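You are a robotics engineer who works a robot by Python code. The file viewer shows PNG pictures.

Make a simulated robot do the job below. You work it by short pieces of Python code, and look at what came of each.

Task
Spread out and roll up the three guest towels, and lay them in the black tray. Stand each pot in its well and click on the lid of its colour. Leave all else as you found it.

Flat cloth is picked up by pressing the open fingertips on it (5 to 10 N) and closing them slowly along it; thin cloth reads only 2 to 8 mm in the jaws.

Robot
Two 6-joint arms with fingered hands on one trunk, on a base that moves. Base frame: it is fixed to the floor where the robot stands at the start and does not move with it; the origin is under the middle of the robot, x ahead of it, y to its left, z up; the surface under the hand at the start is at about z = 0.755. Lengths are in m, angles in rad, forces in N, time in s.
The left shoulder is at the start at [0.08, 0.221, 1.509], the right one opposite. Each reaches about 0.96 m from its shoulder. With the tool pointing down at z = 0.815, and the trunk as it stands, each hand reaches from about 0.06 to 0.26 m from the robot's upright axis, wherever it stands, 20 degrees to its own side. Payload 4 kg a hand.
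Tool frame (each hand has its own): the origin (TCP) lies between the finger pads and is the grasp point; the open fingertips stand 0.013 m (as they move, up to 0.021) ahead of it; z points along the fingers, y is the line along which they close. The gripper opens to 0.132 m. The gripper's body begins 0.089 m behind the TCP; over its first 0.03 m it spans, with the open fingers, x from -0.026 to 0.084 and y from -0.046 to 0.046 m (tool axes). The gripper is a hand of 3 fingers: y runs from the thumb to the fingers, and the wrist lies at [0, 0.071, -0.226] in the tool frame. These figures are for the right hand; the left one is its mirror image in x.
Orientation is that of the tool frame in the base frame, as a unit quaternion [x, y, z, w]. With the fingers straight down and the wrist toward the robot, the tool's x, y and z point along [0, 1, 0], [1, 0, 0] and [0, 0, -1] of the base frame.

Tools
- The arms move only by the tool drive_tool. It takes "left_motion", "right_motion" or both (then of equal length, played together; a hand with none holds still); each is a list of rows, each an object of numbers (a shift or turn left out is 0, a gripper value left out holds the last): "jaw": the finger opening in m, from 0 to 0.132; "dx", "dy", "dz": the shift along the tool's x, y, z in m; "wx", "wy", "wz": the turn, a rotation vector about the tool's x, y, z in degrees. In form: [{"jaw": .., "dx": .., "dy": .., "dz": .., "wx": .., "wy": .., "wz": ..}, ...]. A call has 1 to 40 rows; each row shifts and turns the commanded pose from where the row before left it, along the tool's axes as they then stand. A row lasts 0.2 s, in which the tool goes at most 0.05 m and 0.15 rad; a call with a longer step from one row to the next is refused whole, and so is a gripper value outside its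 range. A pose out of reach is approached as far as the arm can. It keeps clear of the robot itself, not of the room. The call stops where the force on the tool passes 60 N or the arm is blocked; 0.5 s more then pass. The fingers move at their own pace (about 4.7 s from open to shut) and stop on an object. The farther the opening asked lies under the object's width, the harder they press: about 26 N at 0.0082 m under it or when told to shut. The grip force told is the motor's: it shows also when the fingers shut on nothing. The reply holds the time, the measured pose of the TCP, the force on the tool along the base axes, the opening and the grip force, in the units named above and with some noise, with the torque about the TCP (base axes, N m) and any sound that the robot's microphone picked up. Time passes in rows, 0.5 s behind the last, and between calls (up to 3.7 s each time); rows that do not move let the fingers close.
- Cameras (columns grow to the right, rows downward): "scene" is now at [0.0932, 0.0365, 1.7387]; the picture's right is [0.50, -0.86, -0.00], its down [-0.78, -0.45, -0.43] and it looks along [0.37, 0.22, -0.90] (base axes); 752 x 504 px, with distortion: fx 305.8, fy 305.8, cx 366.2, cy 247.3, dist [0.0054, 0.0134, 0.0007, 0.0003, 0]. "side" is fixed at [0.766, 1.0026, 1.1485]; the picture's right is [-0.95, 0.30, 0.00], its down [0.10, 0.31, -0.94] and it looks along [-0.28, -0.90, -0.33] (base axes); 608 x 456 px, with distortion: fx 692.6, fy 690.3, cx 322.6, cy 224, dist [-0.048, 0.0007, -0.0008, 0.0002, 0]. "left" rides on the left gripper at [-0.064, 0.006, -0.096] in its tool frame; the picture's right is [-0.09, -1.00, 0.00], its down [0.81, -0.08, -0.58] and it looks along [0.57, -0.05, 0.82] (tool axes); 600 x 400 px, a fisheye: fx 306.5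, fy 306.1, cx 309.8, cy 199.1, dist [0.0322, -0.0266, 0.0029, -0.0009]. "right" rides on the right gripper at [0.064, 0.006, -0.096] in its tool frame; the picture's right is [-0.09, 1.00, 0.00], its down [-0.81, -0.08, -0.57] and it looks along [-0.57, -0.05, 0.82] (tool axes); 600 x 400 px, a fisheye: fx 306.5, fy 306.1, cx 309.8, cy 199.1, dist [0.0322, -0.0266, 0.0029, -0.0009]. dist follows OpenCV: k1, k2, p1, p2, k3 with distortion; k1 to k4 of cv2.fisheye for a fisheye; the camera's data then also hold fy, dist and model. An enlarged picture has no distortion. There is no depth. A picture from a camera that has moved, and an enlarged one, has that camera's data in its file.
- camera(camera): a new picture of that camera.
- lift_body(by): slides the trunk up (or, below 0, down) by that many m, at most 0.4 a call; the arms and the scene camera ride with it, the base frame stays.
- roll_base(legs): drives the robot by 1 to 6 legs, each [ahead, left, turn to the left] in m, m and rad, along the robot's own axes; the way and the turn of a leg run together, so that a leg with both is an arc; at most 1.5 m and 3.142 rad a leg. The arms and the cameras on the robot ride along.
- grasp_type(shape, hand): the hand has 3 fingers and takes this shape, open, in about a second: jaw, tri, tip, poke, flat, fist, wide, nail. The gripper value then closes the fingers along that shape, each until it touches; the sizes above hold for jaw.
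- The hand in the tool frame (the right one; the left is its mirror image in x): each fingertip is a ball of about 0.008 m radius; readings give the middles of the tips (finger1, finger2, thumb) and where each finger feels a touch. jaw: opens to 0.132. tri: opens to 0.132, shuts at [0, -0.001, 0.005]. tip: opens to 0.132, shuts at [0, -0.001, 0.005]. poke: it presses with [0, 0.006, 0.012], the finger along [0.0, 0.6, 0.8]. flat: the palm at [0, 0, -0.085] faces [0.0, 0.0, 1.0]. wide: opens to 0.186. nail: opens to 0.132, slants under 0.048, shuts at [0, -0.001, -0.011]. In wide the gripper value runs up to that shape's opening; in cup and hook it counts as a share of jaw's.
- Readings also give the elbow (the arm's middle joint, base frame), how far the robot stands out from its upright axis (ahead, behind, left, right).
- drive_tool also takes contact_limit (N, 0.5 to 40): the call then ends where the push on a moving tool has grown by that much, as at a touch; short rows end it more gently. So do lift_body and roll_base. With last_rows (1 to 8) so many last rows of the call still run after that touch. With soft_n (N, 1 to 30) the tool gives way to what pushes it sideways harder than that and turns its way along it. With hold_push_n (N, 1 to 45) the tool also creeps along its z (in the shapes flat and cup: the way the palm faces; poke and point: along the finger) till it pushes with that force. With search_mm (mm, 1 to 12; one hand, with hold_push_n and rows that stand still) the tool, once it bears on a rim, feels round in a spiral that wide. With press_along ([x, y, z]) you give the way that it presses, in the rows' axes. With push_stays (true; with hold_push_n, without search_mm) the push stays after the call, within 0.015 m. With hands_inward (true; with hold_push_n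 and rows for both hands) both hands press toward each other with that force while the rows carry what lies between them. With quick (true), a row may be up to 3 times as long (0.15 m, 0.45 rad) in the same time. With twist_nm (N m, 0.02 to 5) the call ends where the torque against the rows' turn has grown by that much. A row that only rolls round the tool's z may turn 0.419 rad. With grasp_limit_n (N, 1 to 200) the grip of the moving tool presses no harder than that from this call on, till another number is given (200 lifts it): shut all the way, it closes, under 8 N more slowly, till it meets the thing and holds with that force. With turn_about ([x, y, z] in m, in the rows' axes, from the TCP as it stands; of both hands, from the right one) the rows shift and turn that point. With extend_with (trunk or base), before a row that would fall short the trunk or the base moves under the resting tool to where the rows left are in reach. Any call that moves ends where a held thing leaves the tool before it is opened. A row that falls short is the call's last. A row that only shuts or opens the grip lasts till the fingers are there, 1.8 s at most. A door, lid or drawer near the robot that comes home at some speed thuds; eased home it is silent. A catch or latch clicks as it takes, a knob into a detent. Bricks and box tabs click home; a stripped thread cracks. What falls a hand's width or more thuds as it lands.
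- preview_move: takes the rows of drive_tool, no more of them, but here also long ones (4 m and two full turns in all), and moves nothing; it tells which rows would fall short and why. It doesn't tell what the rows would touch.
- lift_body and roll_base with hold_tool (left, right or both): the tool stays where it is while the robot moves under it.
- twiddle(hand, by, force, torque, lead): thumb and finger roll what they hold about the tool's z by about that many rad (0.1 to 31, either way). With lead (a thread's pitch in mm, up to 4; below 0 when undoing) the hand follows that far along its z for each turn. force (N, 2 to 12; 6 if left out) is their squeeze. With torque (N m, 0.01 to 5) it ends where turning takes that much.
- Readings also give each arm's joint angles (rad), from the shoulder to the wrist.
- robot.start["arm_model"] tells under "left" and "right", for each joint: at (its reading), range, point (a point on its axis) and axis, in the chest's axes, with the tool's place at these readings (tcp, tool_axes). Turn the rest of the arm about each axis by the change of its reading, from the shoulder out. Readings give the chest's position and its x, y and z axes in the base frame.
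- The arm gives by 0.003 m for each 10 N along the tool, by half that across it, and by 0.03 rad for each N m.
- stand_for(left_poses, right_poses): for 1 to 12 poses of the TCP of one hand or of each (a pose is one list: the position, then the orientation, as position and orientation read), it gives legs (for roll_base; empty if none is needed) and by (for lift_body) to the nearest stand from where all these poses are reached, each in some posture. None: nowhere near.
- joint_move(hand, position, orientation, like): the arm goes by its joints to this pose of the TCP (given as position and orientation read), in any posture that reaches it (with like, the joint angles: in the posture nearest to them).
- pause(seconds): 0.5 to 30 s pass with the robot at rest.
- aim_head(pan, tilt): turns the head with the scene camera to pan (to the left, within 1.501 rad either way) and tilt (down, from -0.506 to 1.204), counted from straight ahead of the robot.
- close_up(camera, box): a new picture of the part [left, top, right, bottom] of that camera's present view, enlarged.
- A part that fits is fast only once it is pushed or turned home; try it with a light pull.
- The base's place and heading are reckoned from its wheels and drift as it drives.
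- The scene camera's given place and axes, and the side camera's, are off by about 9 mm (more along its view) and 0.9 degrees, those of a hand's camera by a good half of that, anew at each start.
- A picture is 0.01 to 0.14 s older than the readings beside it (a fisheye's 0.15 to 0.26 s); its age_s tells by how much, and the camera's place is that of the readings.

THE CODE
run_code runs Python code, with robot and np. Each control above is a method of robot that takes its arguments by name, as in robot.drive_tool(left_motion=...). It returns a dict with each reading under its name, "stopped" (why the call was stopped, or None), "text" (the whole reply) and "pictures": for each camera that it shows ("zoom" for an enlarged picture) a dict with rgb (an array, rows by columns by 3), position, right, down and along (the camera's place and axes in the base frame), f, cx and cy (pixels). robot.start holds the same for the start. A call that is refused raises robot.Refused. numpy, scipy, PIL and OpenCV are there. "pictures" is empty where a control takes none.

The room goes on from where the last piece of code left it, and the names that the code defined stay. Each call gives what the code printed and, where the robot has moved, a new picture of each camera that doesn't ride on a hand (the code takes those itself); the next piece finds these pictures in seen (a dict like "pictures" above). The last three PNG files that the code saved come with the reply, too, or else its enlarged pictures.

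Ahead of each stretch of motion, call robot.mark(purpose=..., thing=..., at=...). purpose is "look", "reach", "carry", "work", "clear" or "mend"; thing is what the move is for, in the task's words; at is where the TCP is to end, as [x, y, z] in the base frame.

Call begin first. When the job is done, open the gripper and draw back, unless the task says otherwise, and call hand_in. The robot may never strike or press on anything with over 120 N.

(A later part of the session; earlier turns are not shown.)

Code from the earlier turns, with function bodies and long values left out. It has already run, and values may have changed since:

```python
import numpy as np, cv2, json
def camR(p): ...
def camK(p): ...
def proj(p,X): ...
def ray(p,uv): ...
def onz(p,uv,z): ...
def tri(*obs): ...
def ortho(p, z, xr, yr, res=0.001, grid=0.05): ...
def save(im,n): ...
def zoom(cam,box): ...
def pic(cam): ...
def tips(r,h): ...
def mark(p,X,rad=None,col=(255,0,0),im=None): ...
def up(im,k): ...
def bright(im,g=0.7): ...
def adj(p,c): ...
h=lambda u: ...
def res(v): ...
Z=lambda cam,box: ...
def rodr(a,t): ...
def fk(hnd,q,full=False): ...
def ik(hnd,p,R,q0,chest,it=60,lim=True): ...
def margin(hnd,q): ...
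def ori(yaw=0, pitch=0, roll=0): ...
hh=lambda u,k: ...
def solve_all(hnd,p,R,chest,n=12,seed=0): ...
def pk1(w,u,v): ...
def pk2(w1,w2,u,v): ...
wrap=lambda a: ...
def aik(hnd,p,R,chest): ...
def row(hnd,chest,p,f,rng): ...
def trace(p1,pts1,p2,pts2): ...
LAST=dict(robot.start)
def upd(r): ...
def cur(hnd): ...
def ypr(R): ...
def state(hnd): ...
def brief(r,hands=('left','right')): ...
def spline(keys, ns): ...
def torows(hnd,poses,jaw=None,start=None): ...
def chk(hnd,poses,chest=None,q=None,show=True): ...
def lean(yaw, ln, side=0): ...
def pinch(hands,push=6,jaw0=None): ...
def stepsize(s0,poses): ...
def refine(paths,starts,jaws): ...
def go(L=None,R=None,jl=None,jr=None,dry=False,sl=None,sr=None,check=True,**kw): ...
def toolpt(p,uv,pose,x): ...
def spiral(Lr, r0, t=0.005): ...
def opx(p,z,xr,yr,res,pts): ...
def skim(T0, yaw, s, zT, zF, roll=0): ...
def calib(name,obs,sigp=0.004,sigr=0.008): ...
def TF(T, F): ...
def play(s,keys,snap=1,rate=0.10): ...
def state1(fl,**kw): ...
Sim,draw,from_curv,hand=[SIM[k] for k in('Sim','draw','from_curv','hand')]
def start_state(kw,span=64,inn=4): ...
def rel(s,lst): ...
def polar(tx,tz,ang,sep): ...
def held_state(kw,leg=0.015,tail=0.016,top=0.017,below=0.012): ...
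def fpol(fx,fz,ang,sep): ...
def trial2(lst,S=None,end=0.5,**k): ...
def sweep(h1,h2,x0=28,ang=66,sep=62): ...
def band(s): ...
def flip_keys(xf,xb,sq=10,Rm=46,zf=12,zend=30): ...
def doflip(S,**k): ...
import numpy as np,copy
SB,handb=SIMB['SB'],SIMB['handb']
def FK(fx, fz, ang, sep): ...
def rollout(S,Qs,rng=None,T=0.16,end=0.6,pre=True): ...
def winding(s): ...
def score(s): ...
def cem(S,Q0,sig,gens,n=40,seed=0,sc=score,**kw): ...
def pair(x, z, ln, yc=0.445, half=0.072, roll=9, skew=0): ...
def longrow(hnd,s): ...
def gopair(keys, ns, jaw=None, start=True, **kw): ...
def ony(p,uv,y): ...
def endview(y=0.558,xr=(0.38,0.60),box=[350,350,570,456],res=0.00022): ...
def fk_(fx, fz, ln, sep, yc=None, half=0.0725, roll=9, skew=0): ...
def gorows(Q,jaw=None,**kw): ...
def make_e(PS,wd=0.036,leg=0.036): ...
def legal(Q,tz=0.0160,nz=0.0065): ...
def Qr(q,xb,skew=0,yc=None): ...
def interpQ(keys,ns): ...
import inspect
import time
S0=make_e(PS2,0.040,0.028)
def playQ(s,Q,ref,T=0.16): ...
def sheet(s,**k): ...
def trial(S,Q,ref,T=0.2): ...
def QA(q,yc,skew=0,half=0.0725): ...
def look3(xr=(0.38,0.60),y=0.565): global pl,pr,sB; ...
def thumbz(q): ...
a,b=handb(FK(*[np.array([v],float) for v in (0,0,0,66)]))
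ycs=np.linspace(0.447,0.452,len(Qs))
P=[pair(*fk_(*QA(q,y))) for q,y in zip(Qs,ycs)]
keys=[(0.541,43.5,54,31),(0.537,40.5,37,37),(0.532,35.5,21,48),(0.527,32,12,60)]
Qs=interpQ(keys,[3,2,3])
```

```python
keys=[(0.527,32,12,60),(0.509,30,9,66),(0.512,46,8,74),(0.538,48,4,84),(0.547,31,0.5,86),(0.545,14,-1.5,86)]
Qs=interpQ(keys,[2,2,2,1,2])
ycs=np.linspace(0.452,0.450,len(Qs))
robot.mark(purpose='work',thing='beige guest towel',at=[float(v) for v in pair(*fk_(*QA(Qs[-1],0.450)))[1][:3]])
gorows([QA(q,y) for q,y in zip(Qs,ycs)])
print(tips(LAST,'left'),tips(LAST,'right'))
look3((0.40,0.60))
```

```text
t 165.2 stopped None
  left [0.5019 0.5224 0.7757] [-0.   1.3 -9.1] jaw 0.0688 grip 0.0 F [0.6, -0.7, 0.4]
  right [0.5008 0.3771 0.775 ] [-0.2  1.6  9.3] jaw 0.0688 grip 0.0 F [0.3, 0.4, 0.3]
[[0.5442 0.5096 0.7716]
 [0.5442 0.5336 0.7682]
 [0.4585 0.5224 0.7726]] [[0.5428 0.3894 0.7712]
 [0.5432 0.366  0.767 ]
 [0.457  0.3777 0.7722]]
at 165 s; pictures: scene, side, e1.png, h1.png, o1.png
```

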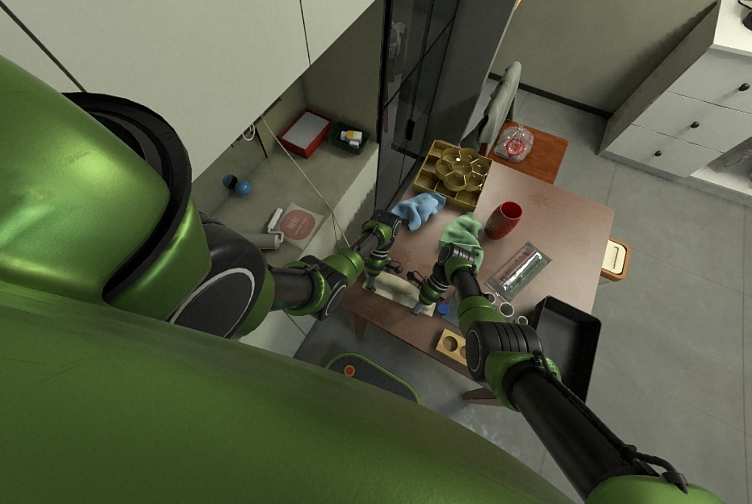

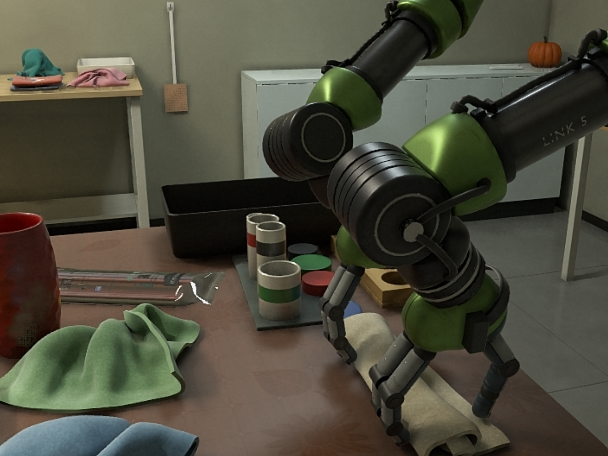

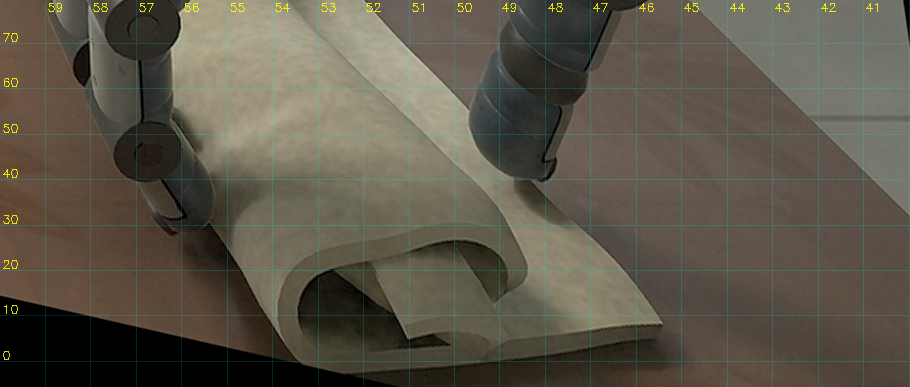

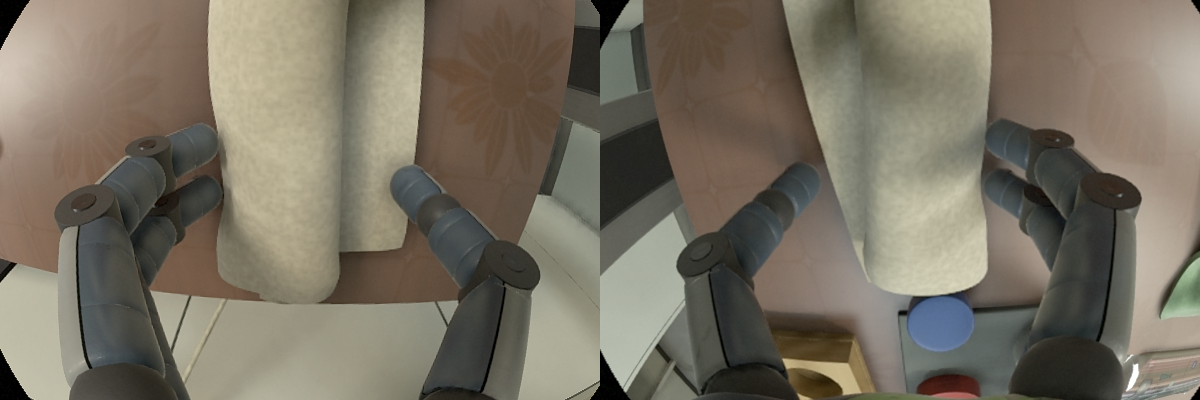

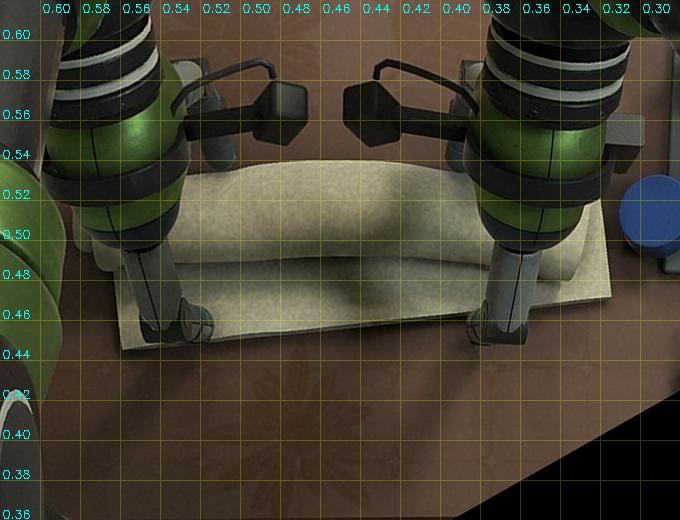

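```python
keys=[(0.544,14,-1.5,86),(0.540,15,-1,68),(0.536,21.5,6,51),(0.533,28,17,37),(0.533,35,31,32),(0.536,41,43,32),(0.536,43.5,54,32)]
Qs=interpQ(keys,[3,3,3,2,2,2])
robot.mark(purpose='work',thing='beige guest towel',at=[float(v) for v in pair(*fk_(*QA(Qs[-1],0.452)))[1][:3]])
ycs=np.r_[[0.450]*9,np.linspace(0.450,0.452,6)]
gorows([QA(q,y) for q,y in zip(Qs,ycs)],jaw=[max(0.019,(q[3]-16.5)/1e3) for q in Qs])
print(tips(LAST,'left'),tips(LAST,'right'))
look3((0.40,0.60))
```

```text
t 169.4 stopped None
  left [0.5232 0.525  0.7876] [ -0.3 -54.1  -8.7] jaw 0.0174 grip 0.5 F [0.0, -1.6, 0.6]
  right [0.5227 0.3794 0.7892] [ -0.2 -53.9   9.1] jaw 0.0146 grip 1.0 F [-0.9, 0.9, -0.2]
[[0.5352 0.512  0.7984]
 [0.5382 0.5367 0.7969]
 [0.5166 0.5241 0.7735]] [[0.5347 0.3923 0.8005]
 [0.5381 0.3683 0.7982]
 [0.5172 0.3793 0.7747]]
at 170 s; pictures: scene, side, e1.png, h1.png, o1.png
```

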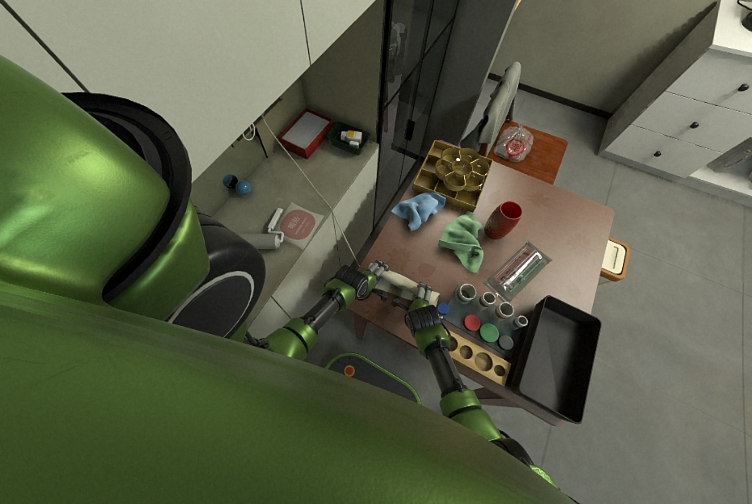

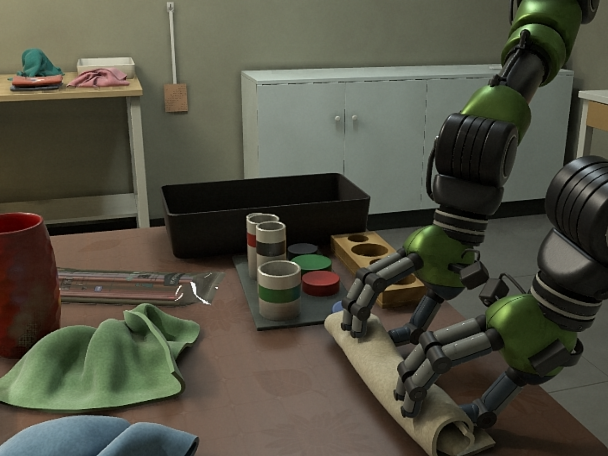

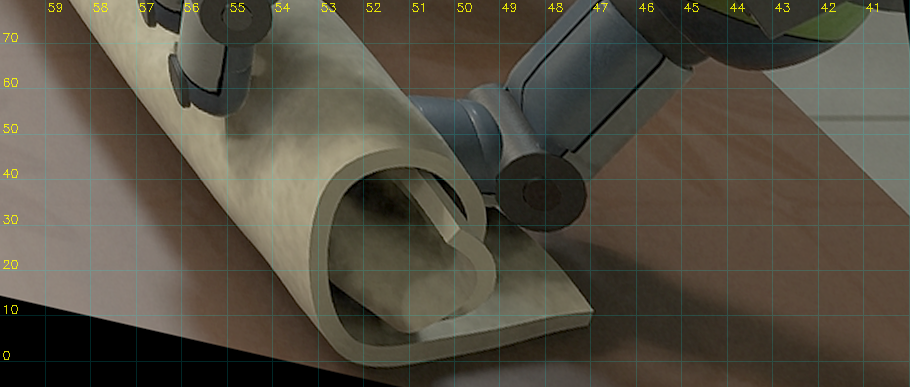

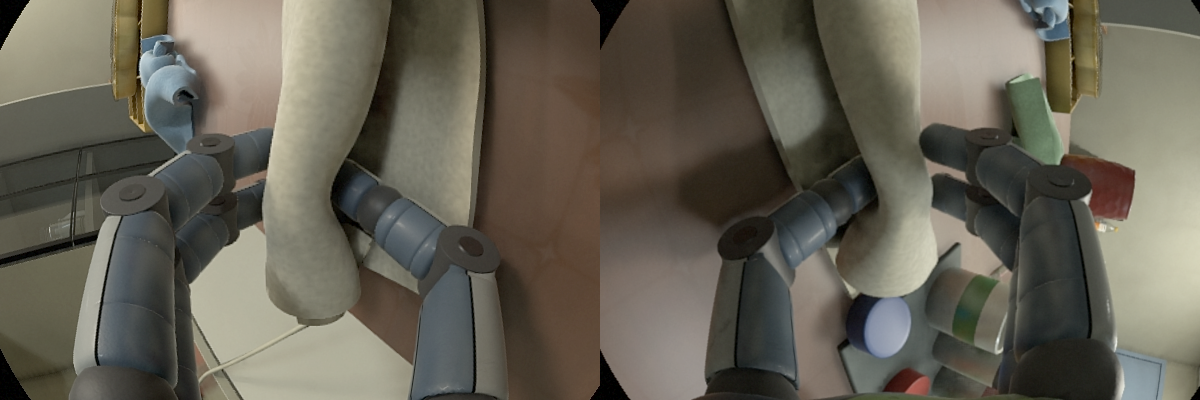

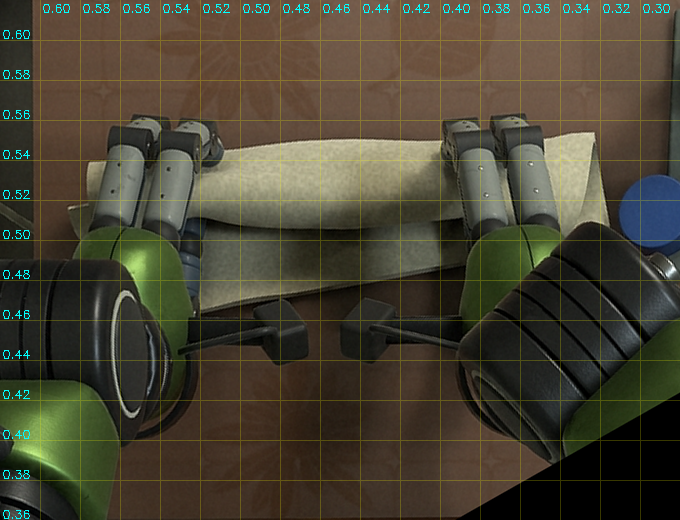

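```python
keys=[(0.536,43.5,54,32),(0.530,41.5,37,39),(0.521,38.5,22,52),(0.508,35,13,66),(0.497,33.5,12,66)]
Qs=interpQ(keys,[3,3,3,1])
robot.mark(purpose='work',thing='beige guest towel',at=[float(v) for v in pair(*fk_(*QA(Qs[-1],0.452)))[1][:3]])
gorows([QA(q,0.452) for q in Qs])
print(tips(LAST,'left'),tips(LAST,'right'))
look3((0.40,0.60))
```

```text
t 172.5 stopped None
  left [0.4648 0.5244 0.7872] [  0.1 -12.   -9.1] jaw 0.0484 grip 0.0 F [1.7, -0.8, 0.1]
  right [0.4647 0.3791 0.7865] [  0.2 -12.3   9. ] jaw 0.049 grip 0.1 F [0.3, 0.0, 0.8]
[[0.4978 0.512  0.7908]
 [0.4981 0.5356 0.785 ]
 [0.432  0.5238 0.7762]] [[0.4965 0.3918 0.7908]
 [0.4995 0.369  0.7868]
 [0.4326 0.3797 0.7756]]
at 173 s; pictures: scene, side, e1.png, h1.png, o1.png
```

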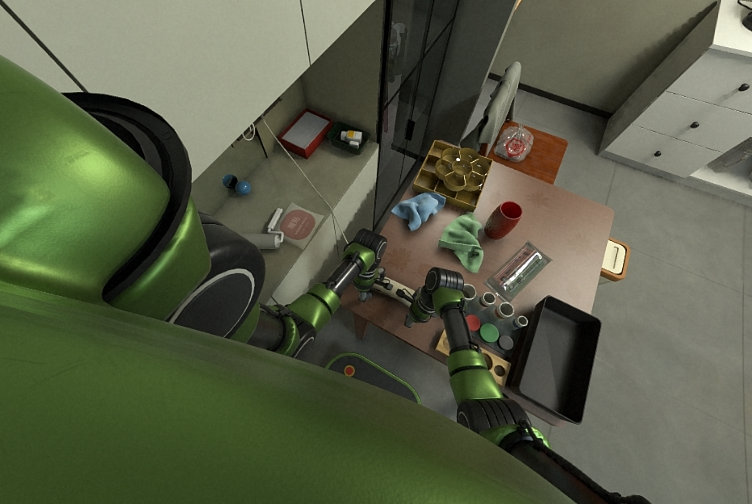

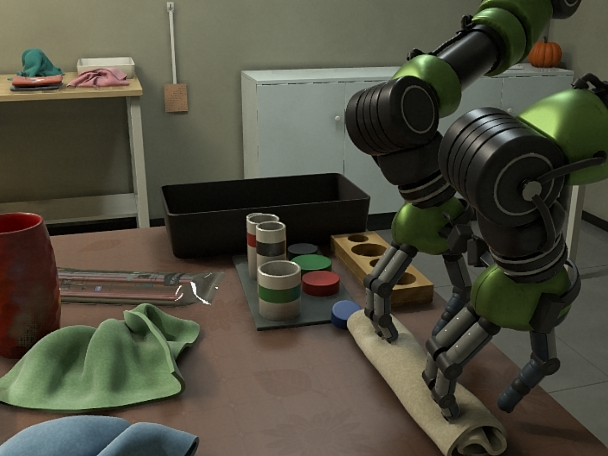

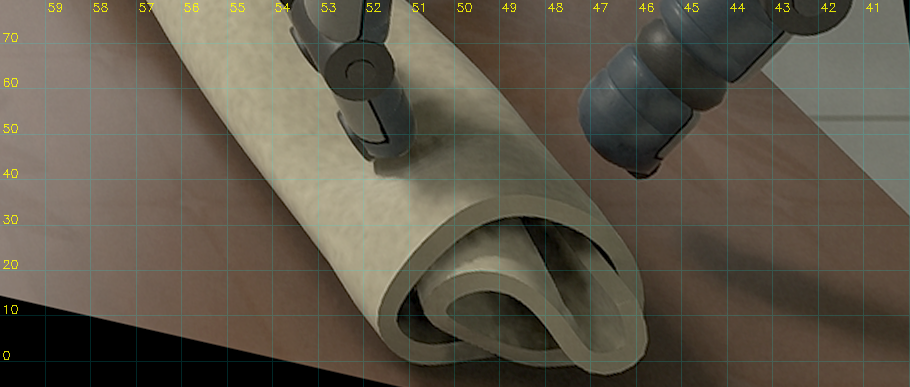

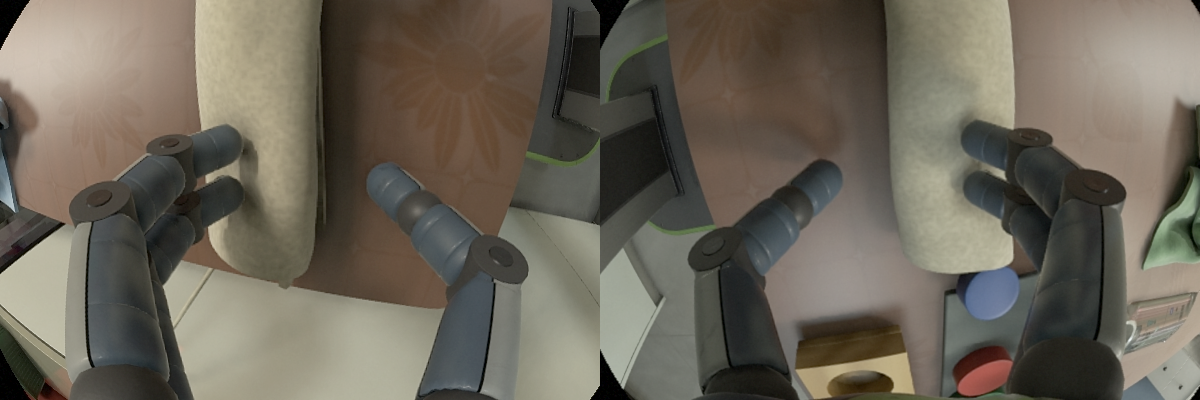

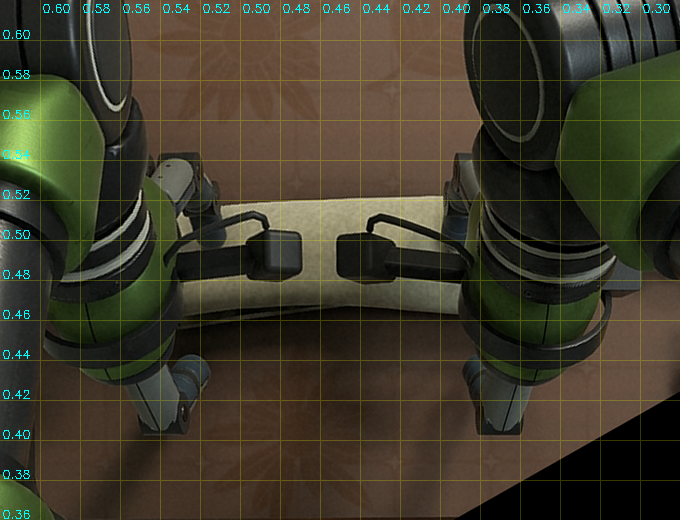

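```python
keys=[(0.497,33.5,12,66),(0.458,33,12,66)]
Qs=interpQ(keys,[5])
P=[pair(*fk_(*QA(q,0.452))) for q in Qs]
robot.mark(purpose='work',thing='beige guest towel',at=[float(v) for v in P[-1][1][:3]])
go([p[0] for p in P],[p[1] for p in P],None,None)
print(tips(LAST,'left'),tips(LAST,'right'))
look3((0.38,0.58))
```

```text
t 174.1 stopped None
  left [0.4242 0.5245 0.7861] [  0.1 -12.   -9.1] jaw 0.0487 grip 0.1 F [1.5, -0.3, 0.0]
  right [0.4249 0.3796 0.7858] [  0.3 -11.8   8.7] jaw 0.0496 grip 0.1 F [0.6, 0.2, 0.4]
[[0.4572 0.5121 0.7897]
 [0.4578 0.5353 0.7852]
 [0.3914 0.5239 0.7751]] [[0.4567 0.3923 0.7898]
 [0.458  0.3685 0.7863]
 [0.3927 0.3801 0.7751]]
at 174 s; pictures: scene, side, e1.png, h1.png, o1.png
```

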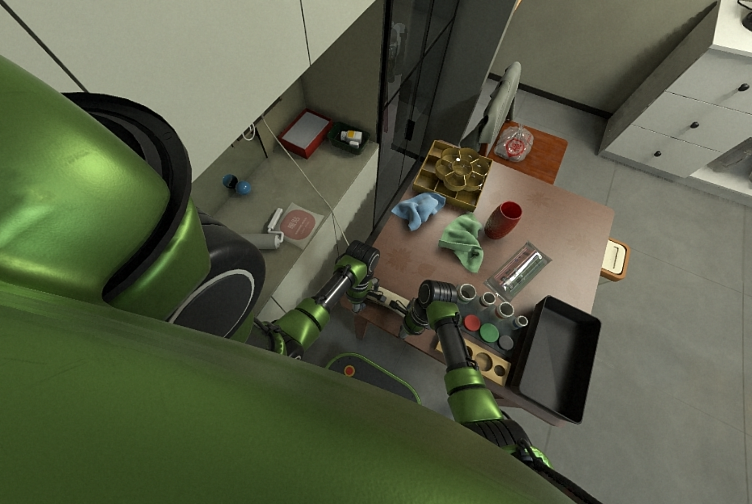

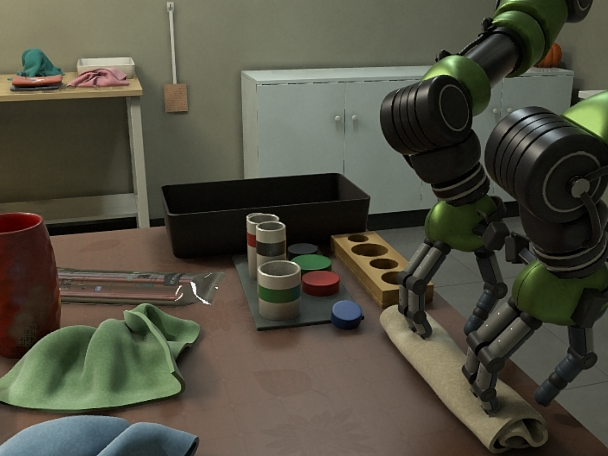

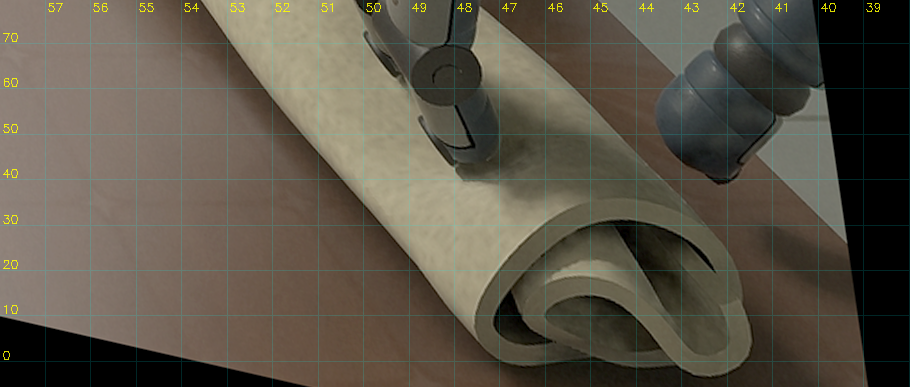

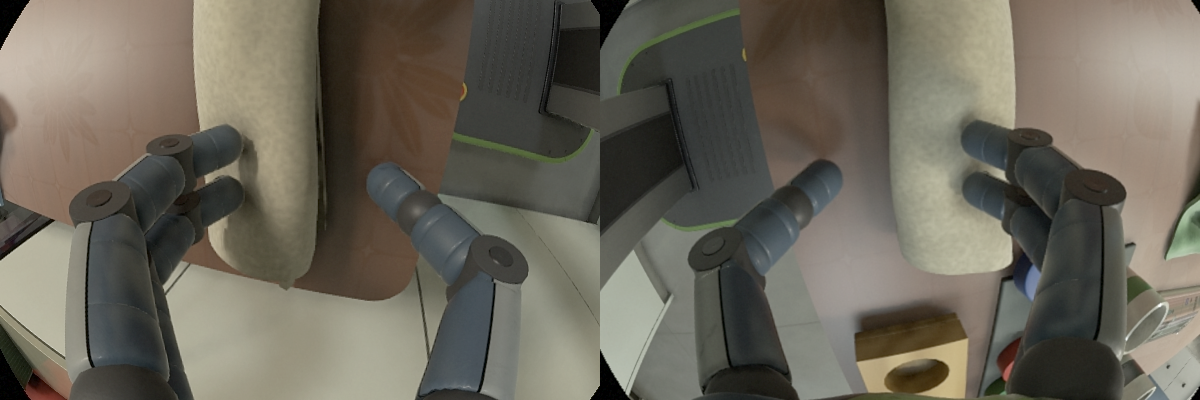

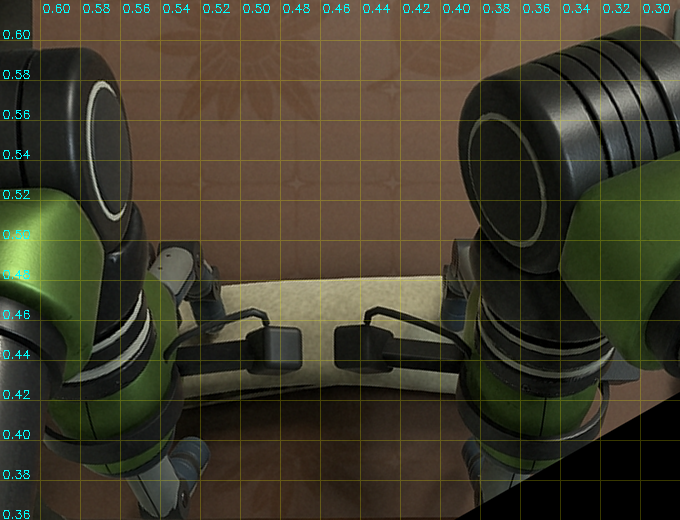

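```python
sT=Z('scene',[490,285,630,435]);dT=Z('side',[150,160,390,280])
save(bright(sT['rgb']),'t1.png');save(up(bright(dT['rgb']),2),'t2.png');print(sT['rgb'].shape,dT['rgb'].shape)
save(bright(ortho(sT,0.83,(0.34,0.78),(-0.20,0.10),0.0005,0.02)),'o1.png')
```

```text
(503, 752, 3) (454, 608, 3)
at 174 s; pictures: t1.png, t2.png, o1.png
```

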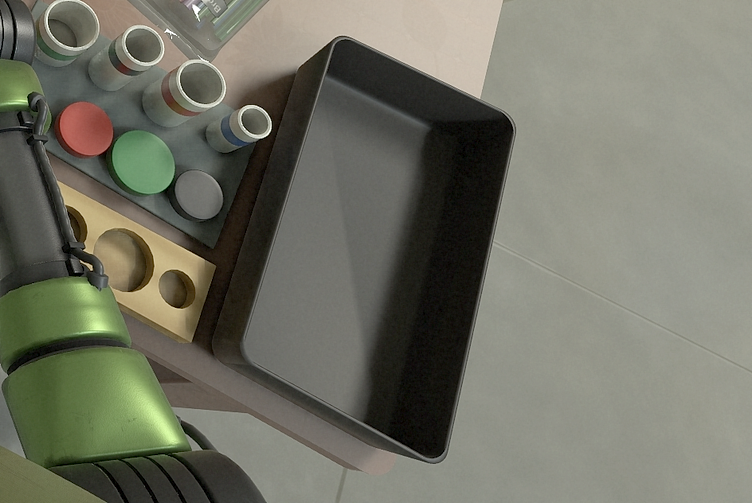

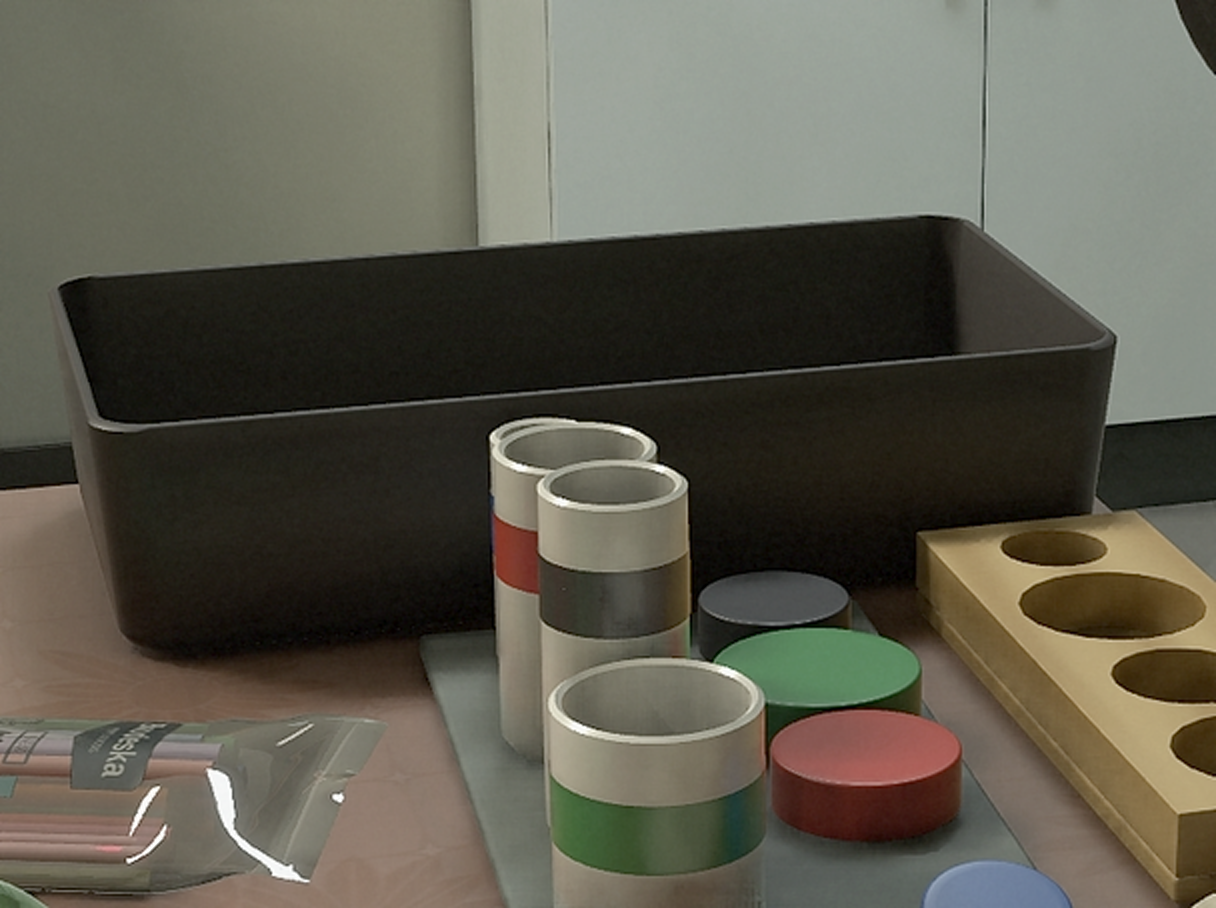

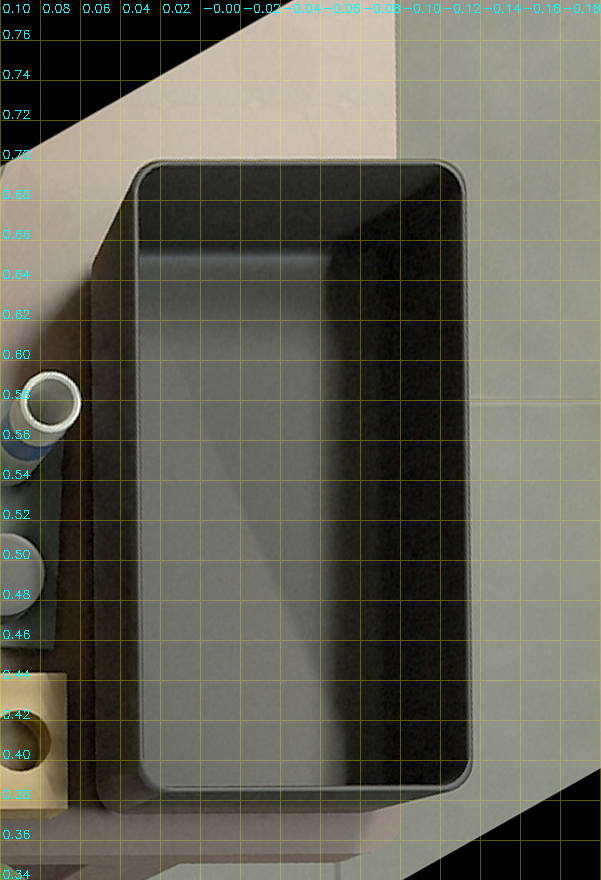

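```python
c=np.array(sT['position'])
def atz(X,z): X=np.array(X,float);return c+(X-c)*((z-c[2])/(X[...,2:3]-c[2]))
rim=np.array([[0.7005,0.0335,0.83],[0.7005,-0.1335,0.83],[0.3835,-0.1365,0.83],[0.3835,0.0315,0.83]])
im=up(bright(dT['rgb']),2).copy()
for z,col in((0.83,(255,0,0)),(0.838,(0,255,0)),(0.846,(0,128,255))):
    uv=proj(dT,atz(rim,z))*2+0.5;cv2.polylines(im,[np.round(uv).astype(np.int32)],True,col,1)
save(im,'t2.png')
for z in (0.83,0.835,0.84):print(atz(rim,z))
print('floor far edge',atz([0.652,-0.02,0.83],0.7585),'bottom outer left',atz([0.5,0.054,0.83],0.760),'floor right',atz([0.5,-0.075,0.83],0.7585))
```

```text
[[ 0.7005  0.0335  0.83  ]
 [ 0.7005 -0.1335  0.83  ]
 [ 0.3835 -0.1365  0.83  ]
 [ 0.3835  0.0315  0.83  ]]
[[ 0.6976  0.0354  0.835 ]
 [ 0.6976 -0.1307  0.835 ]
 [ 0.3823 -0.1336  0.835 ]
 [ 0.3823  0.0334  0.835 ]]
[[ 0.6947  0.0374  0.84  ]
 [ 0.6947 -0.1278  0.84  ]
 [ 0.3811 -0.1308  0.84  ]
 [ 0.3811  0.0354  0.84  ]]
floor far edge [ 0.6895 -0.0518  0.7585] bottom outer left [0.5252 0.0284 0.76  ] floor right [ 0.5258 -0.1111  0.7585]
at 174 s; pictures: t2.png
```

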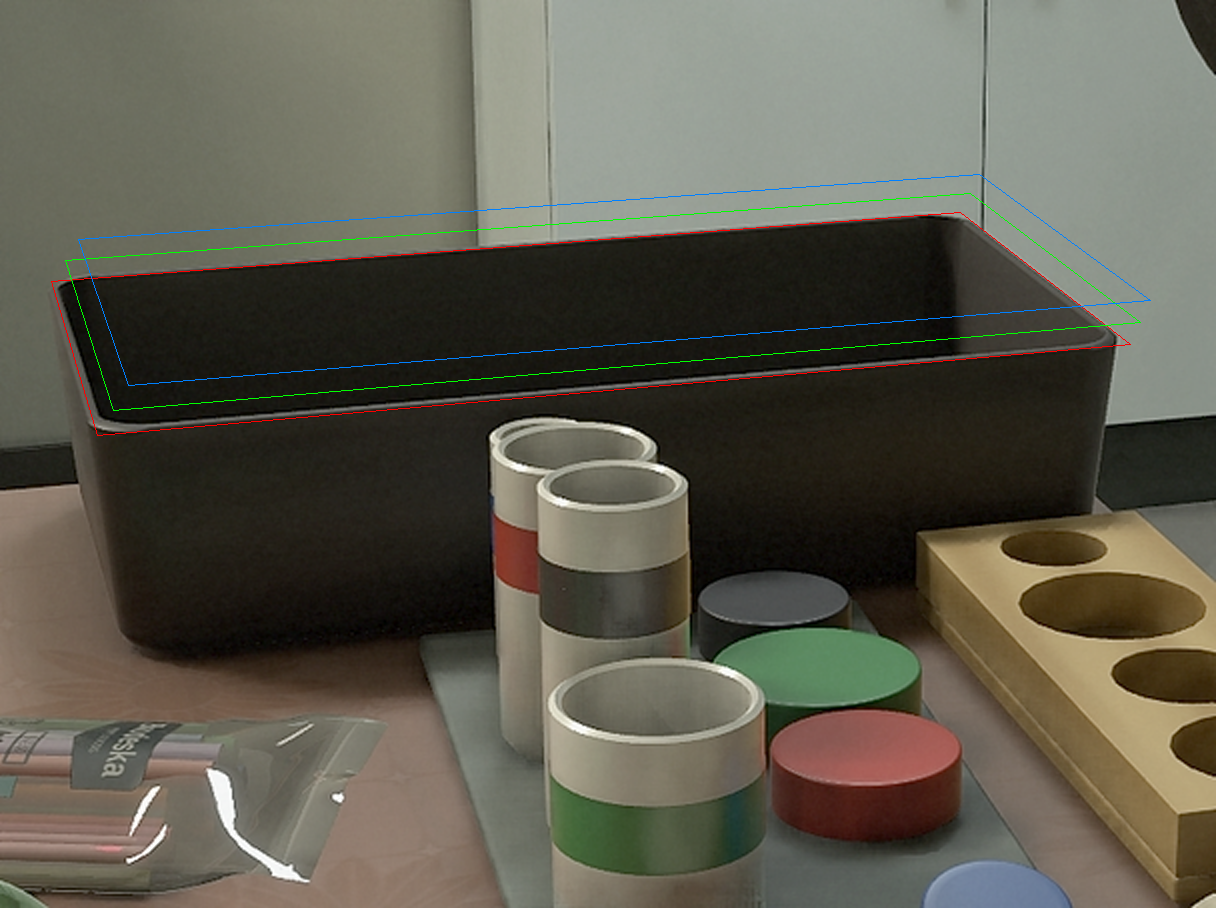

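```python
TRAY=dict(x=(0.3835,0.7005),y=(-0.135,0.0325),rim=0.83,floor=0.759)
sG=Z('scene',[385,180,505,280]);
save(ortho(sG,0.77,(0.64,1.0),(0.18,0.68),0.0005,0.02),'o1.png')
dG=Z('side',[0,285,230,456]);save(up(bright(dG['rgb']),1.6),'t2.png')
```

```text
at 174 s; pictures: o1.png, t2.png
```

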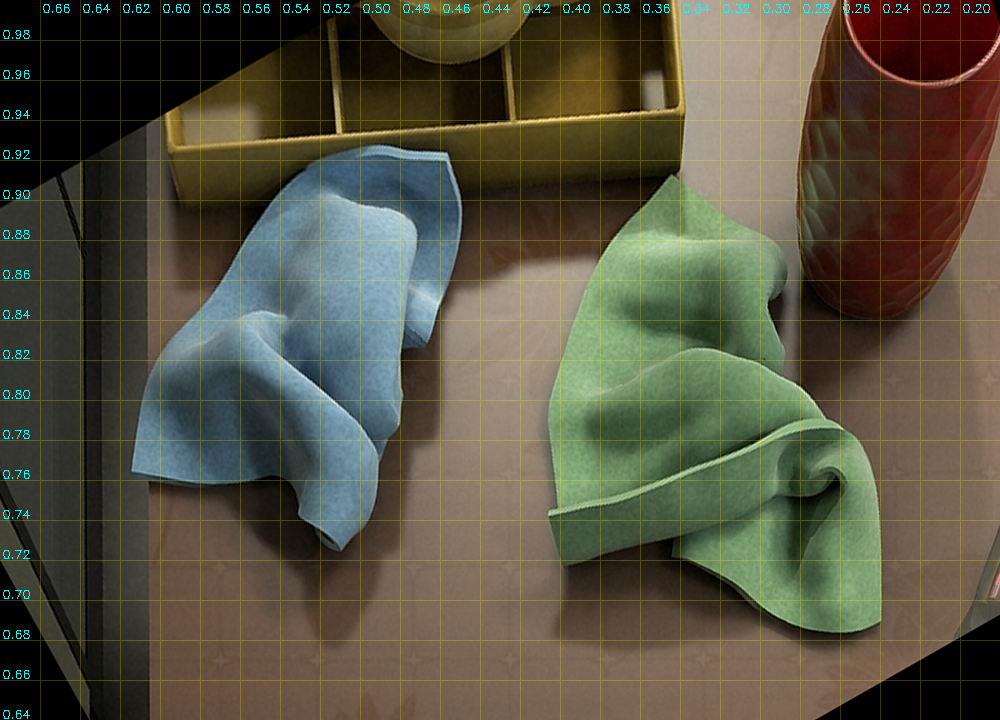

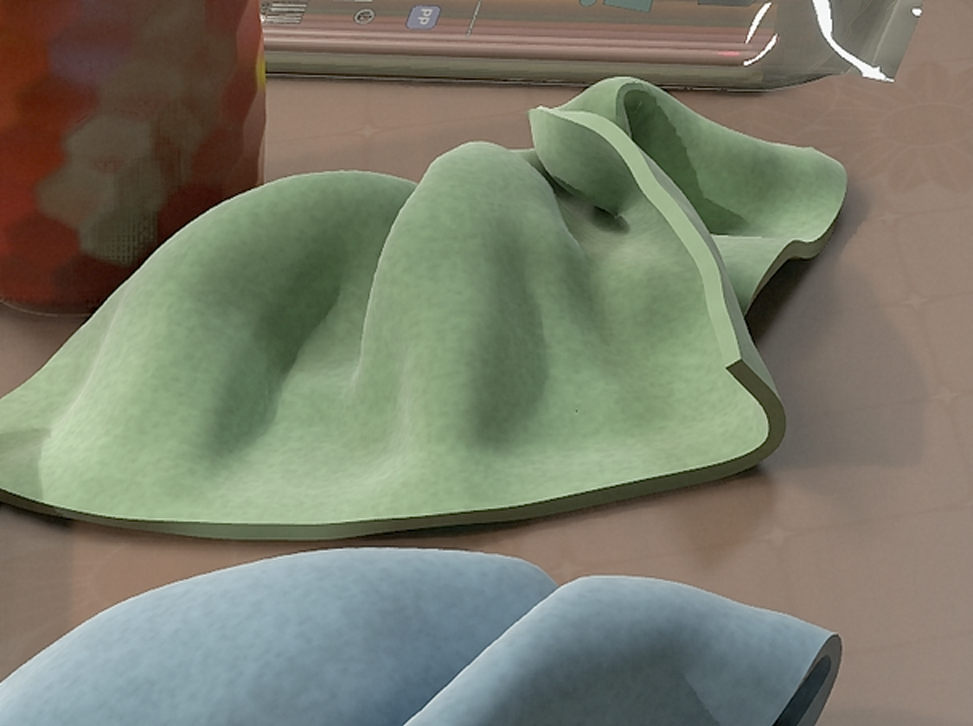

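```python
def one(fx,fz,ln,sep,y,roll=0,yaw=0):
    # right hand alone, fingers away from the robot
    k=fk_(fx,fz,ln,sep,y,0.0,roll,yaw);return pair(*k)[1]
Rk=[state('right'),one(0.461,52,11,72,0.381,9),one(0.482,58,6,82,0.425,3),one(0.498,40,1,86,0.452),one(0.498,14.5,-1,86,0.452)]
Lk=[state('left'),pair(*fk_(0.461,54,13,66,0.456))[0],np.r_[0.445,0.590,0.85,lean(0,22,9)],np.r_[0.47,0.625,0.895,lean(0,32,4)],np.r_[0.485,0.635,0.92,lean(0,38,0)]]
ns=[2,3,2,2]
L=spline(Lk,ns);R=spline(Rk,ns)
jr=list(np.minimum(0.0695,0.0495+0.005*np.arange(1,10)))
go(L,R,None,jr,dry=True)
```

```text
left margin,row,joint (np.float64(0.19), 2, 4) max step 0.09 end q [ 0.22 -0.33  1.94 -0.01 -1.65 -0.22]
right out of reach at 8 [0.455 0.452 0.775 0.    1.    0.   ]
9 rows; every row is in reach
left fingertips at the last pose, as now bent (base frame): [[0.514, 0.623, 0.936], [0.515, 0.647, 0.935], [0.461, 0.635, 0.895]]
right fingertips at the last pose, as now bent (base frame): [[0.487, 0.464, 0.77], [0.488, 0.44, 0.77], [0.421, 0.452, 0.772]]
at 174 s; pictures: scene, side
```

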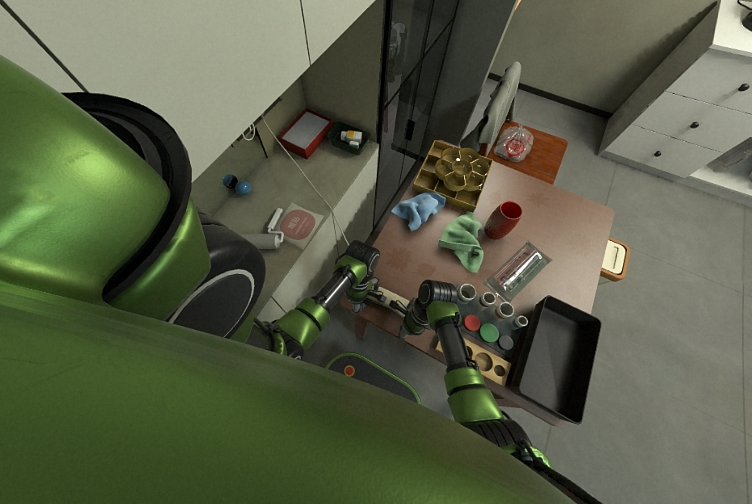

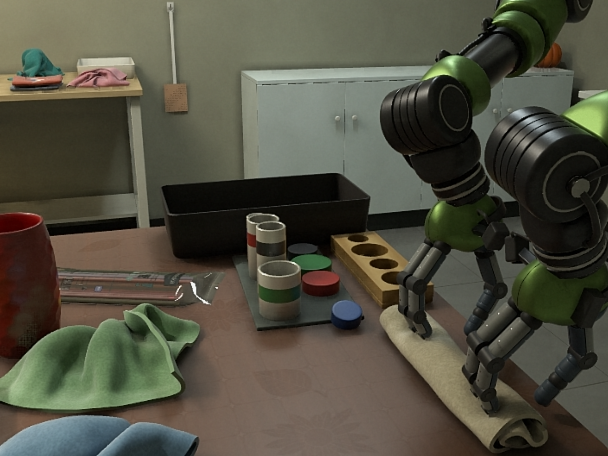

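```python
Rk=[state('right'),one(0.461,52,11,72,0.381,9),one(0.482,58,7,82,0.425,7),one(0.498,40,3,86,0.452,5),one(0.498,16,1.5,86,0.452,5)]
R=spline(Rk,ns)
robot.mark(purpose='reach',thing='beige guest towel',at=[float(v) for v in R[-1][:3]])
go(L,R,None,jr)
print(tips(LAST,'right'))
look3((0.38,0.58))
```

```text
t 176.8 stopped None
  left [0.4852 0.6355 0.9192] [ -0.3 -37.8  -0.1] jaw 0.0487 grip 0.1 F [0.2, -1.0, 0.5]
  right [0.4551 0.4527 0.7743] [-0.4 -1.7  5. ] jaw 0.0691 grip 0.0 F [0.4, 0.2, 0.8]
[[0.4972 0.4645 0.7722]
 [0.4977 0.4403 0.7698]
 [0.4113 0.4534 0.7683]]
at 177 s; pictures: scene, side, e1.png, h1.png, o1.png
```

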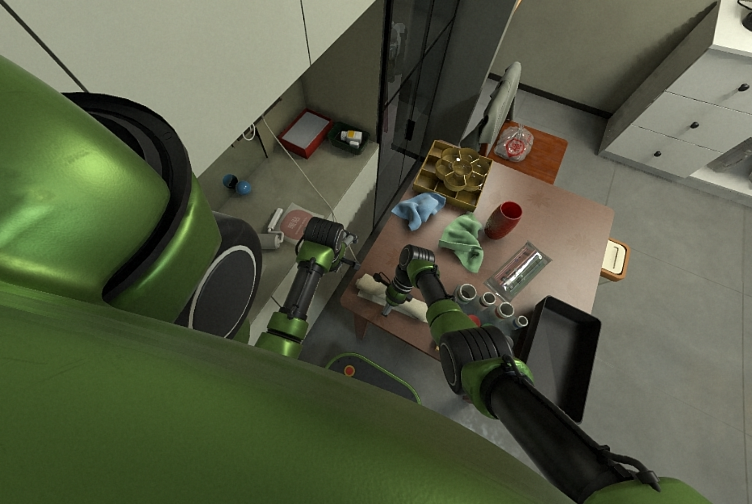

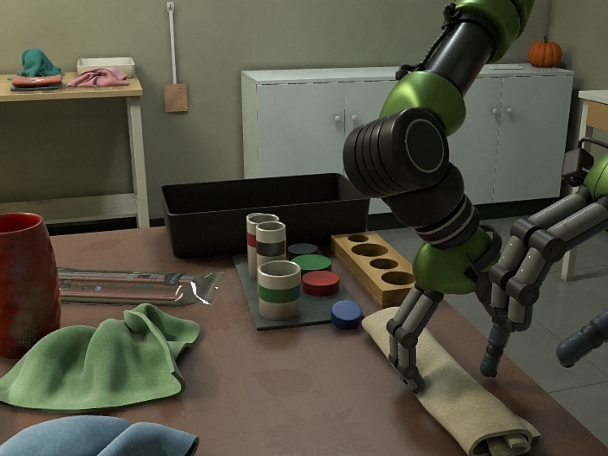

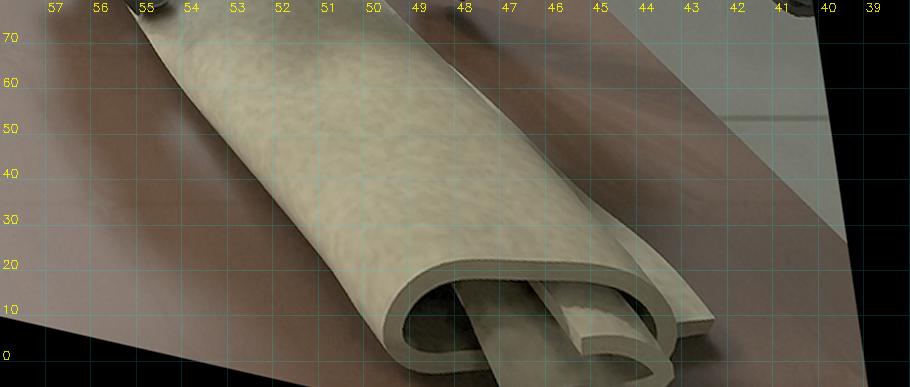

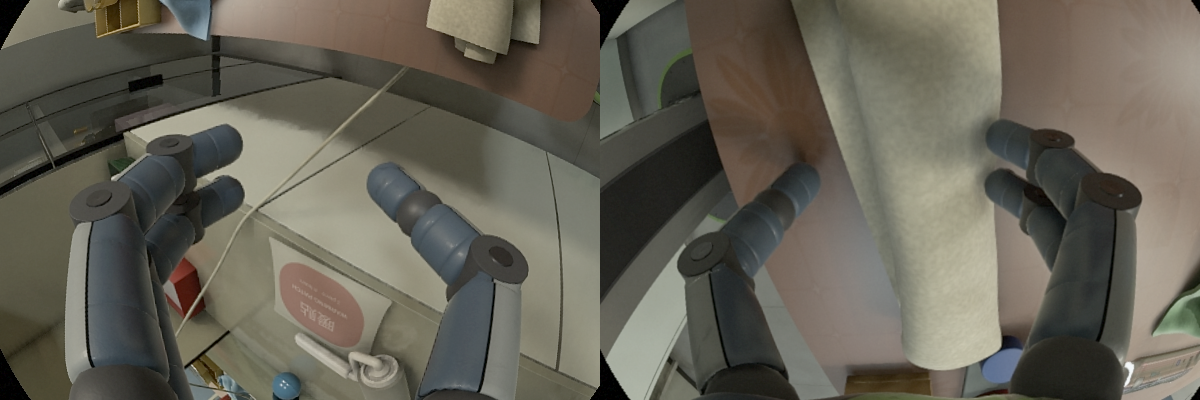

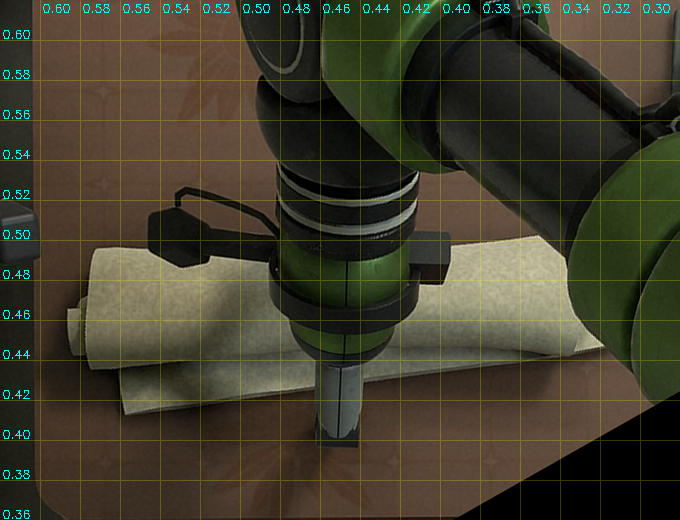

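```python
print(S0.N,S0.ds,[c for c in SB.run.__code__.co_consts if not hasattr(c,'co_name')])
print(SB.ARR)
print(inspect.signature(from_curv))
HIST=[((531,55,-1.5,77.5),None),((531,14,-1.5,77.5),None),((520,16,-0.5,66),None),((508,28,10,54),None),((496,32,19,43),None),((490.5,32,19,30),(497,None,392)),
((511,37,28,31),None),((533,39,38,32),None),((527,38,45,33),(530,494,420)),
((517,37.5,30,40),None),((503,33.5,16,58),None),((485,30,10,66),None),((468,29,8,66),(492,447,402)),
((441,26.5,7,66),(465,420,376)),((446,44,7,72),None),((472,46,4,83),None),((483,30,0,86),None),((482,14,-1.5,86),(473,430,377)),
((476,15,-1,66),None),((473,21.5,6,51),None),((471,27.5,17,34),(474,432,376)),((500,35,31,31),None),((530,41,43,31),None),((541,43.5,54,31),(548,509,461)),
((537,40.5,37,37),None),((532,35.5,21,48),None),((527,32,12,60),(542,492,461)),((509,30,9,66),None),((512,46,8,74),None),((538,48,4,84),None),((547,31,.5,86),None),((545,14,-1.5,86),(540,490,461)),
((540,15,-1,68),None),((536,21.5,6,51),None),((533,28,17,37),None),((533,35,31,32),None),((536,43.5,54,32),(550,505,481)),
((530,41.5,37,39),None),((521,38.5,22,52),None),((508,35,13,66),None),((497,33.5,12,66),(521,466,470)),((478,33,12,66),None),((458,33,12,66),(481,426,430)),((461,60,11,72),None),((461,70,11,72),(497,443,432))]
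def obs(s):
    x=s.X.real*1e3;z=s.X.imag*1e3;up_=z>10
    return np.stack([x.max(1)+2.4,np.where(up_,x,1e9).min(1)-2.4,x[:,0]],1)
def hist(PS,wd,leg,T=0.2):
    s=make_e(PS,wd,leg);ref=s.X.real.max(1)*1e3+2.4;s.frames=[];off=ref-517;E=[];O=[]
    e0=obs(s)-off[:,None];h0=s.X.imag.max(1)*1e3+2.4
    for (qa,_),(qb,o) in zip(HIST[:-1],HIST[1:]):
        playQ(s,[qa,qb],off,T)
        if o is not None:
            m=obs(s)-off[:,None];O.append(m);E.append(m-np.array([np.nan if v is None else v for v in o]))
    return s,np.array(E),np.array(O),e0,h0
t0=time.time()
PS3=np.array([[0.018,90,1.3,0.3,1.2],[0.018,40,1.3,0.3,1.2],[0.021,90,1.0,0.25,1.2],[0.016,60,1.0,0.35,1.2]])
s,E,O,e0,h0=hist(PS3,0.034,0.04)
print(time.time()-t0,e0,h0,np.sqrt(np.nanmean(E**2,(0,2))))
```

```text
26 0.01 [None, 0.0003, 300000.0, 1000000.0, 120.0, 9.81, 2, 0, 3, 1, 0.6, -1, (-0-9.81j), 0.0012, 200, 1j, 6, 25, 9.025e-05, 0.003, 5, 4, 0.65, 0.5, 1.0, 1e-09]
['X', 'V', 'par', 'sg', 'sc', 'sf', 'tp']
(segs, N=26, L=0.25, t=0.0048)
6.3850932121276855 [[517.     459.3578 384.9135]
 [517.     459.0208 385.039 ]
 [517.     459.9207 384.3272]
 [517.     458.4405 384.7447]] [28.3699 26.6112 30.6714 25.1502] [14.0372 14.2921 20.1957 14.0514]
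at 177 s; pictures: none, as the robot has not moved
```

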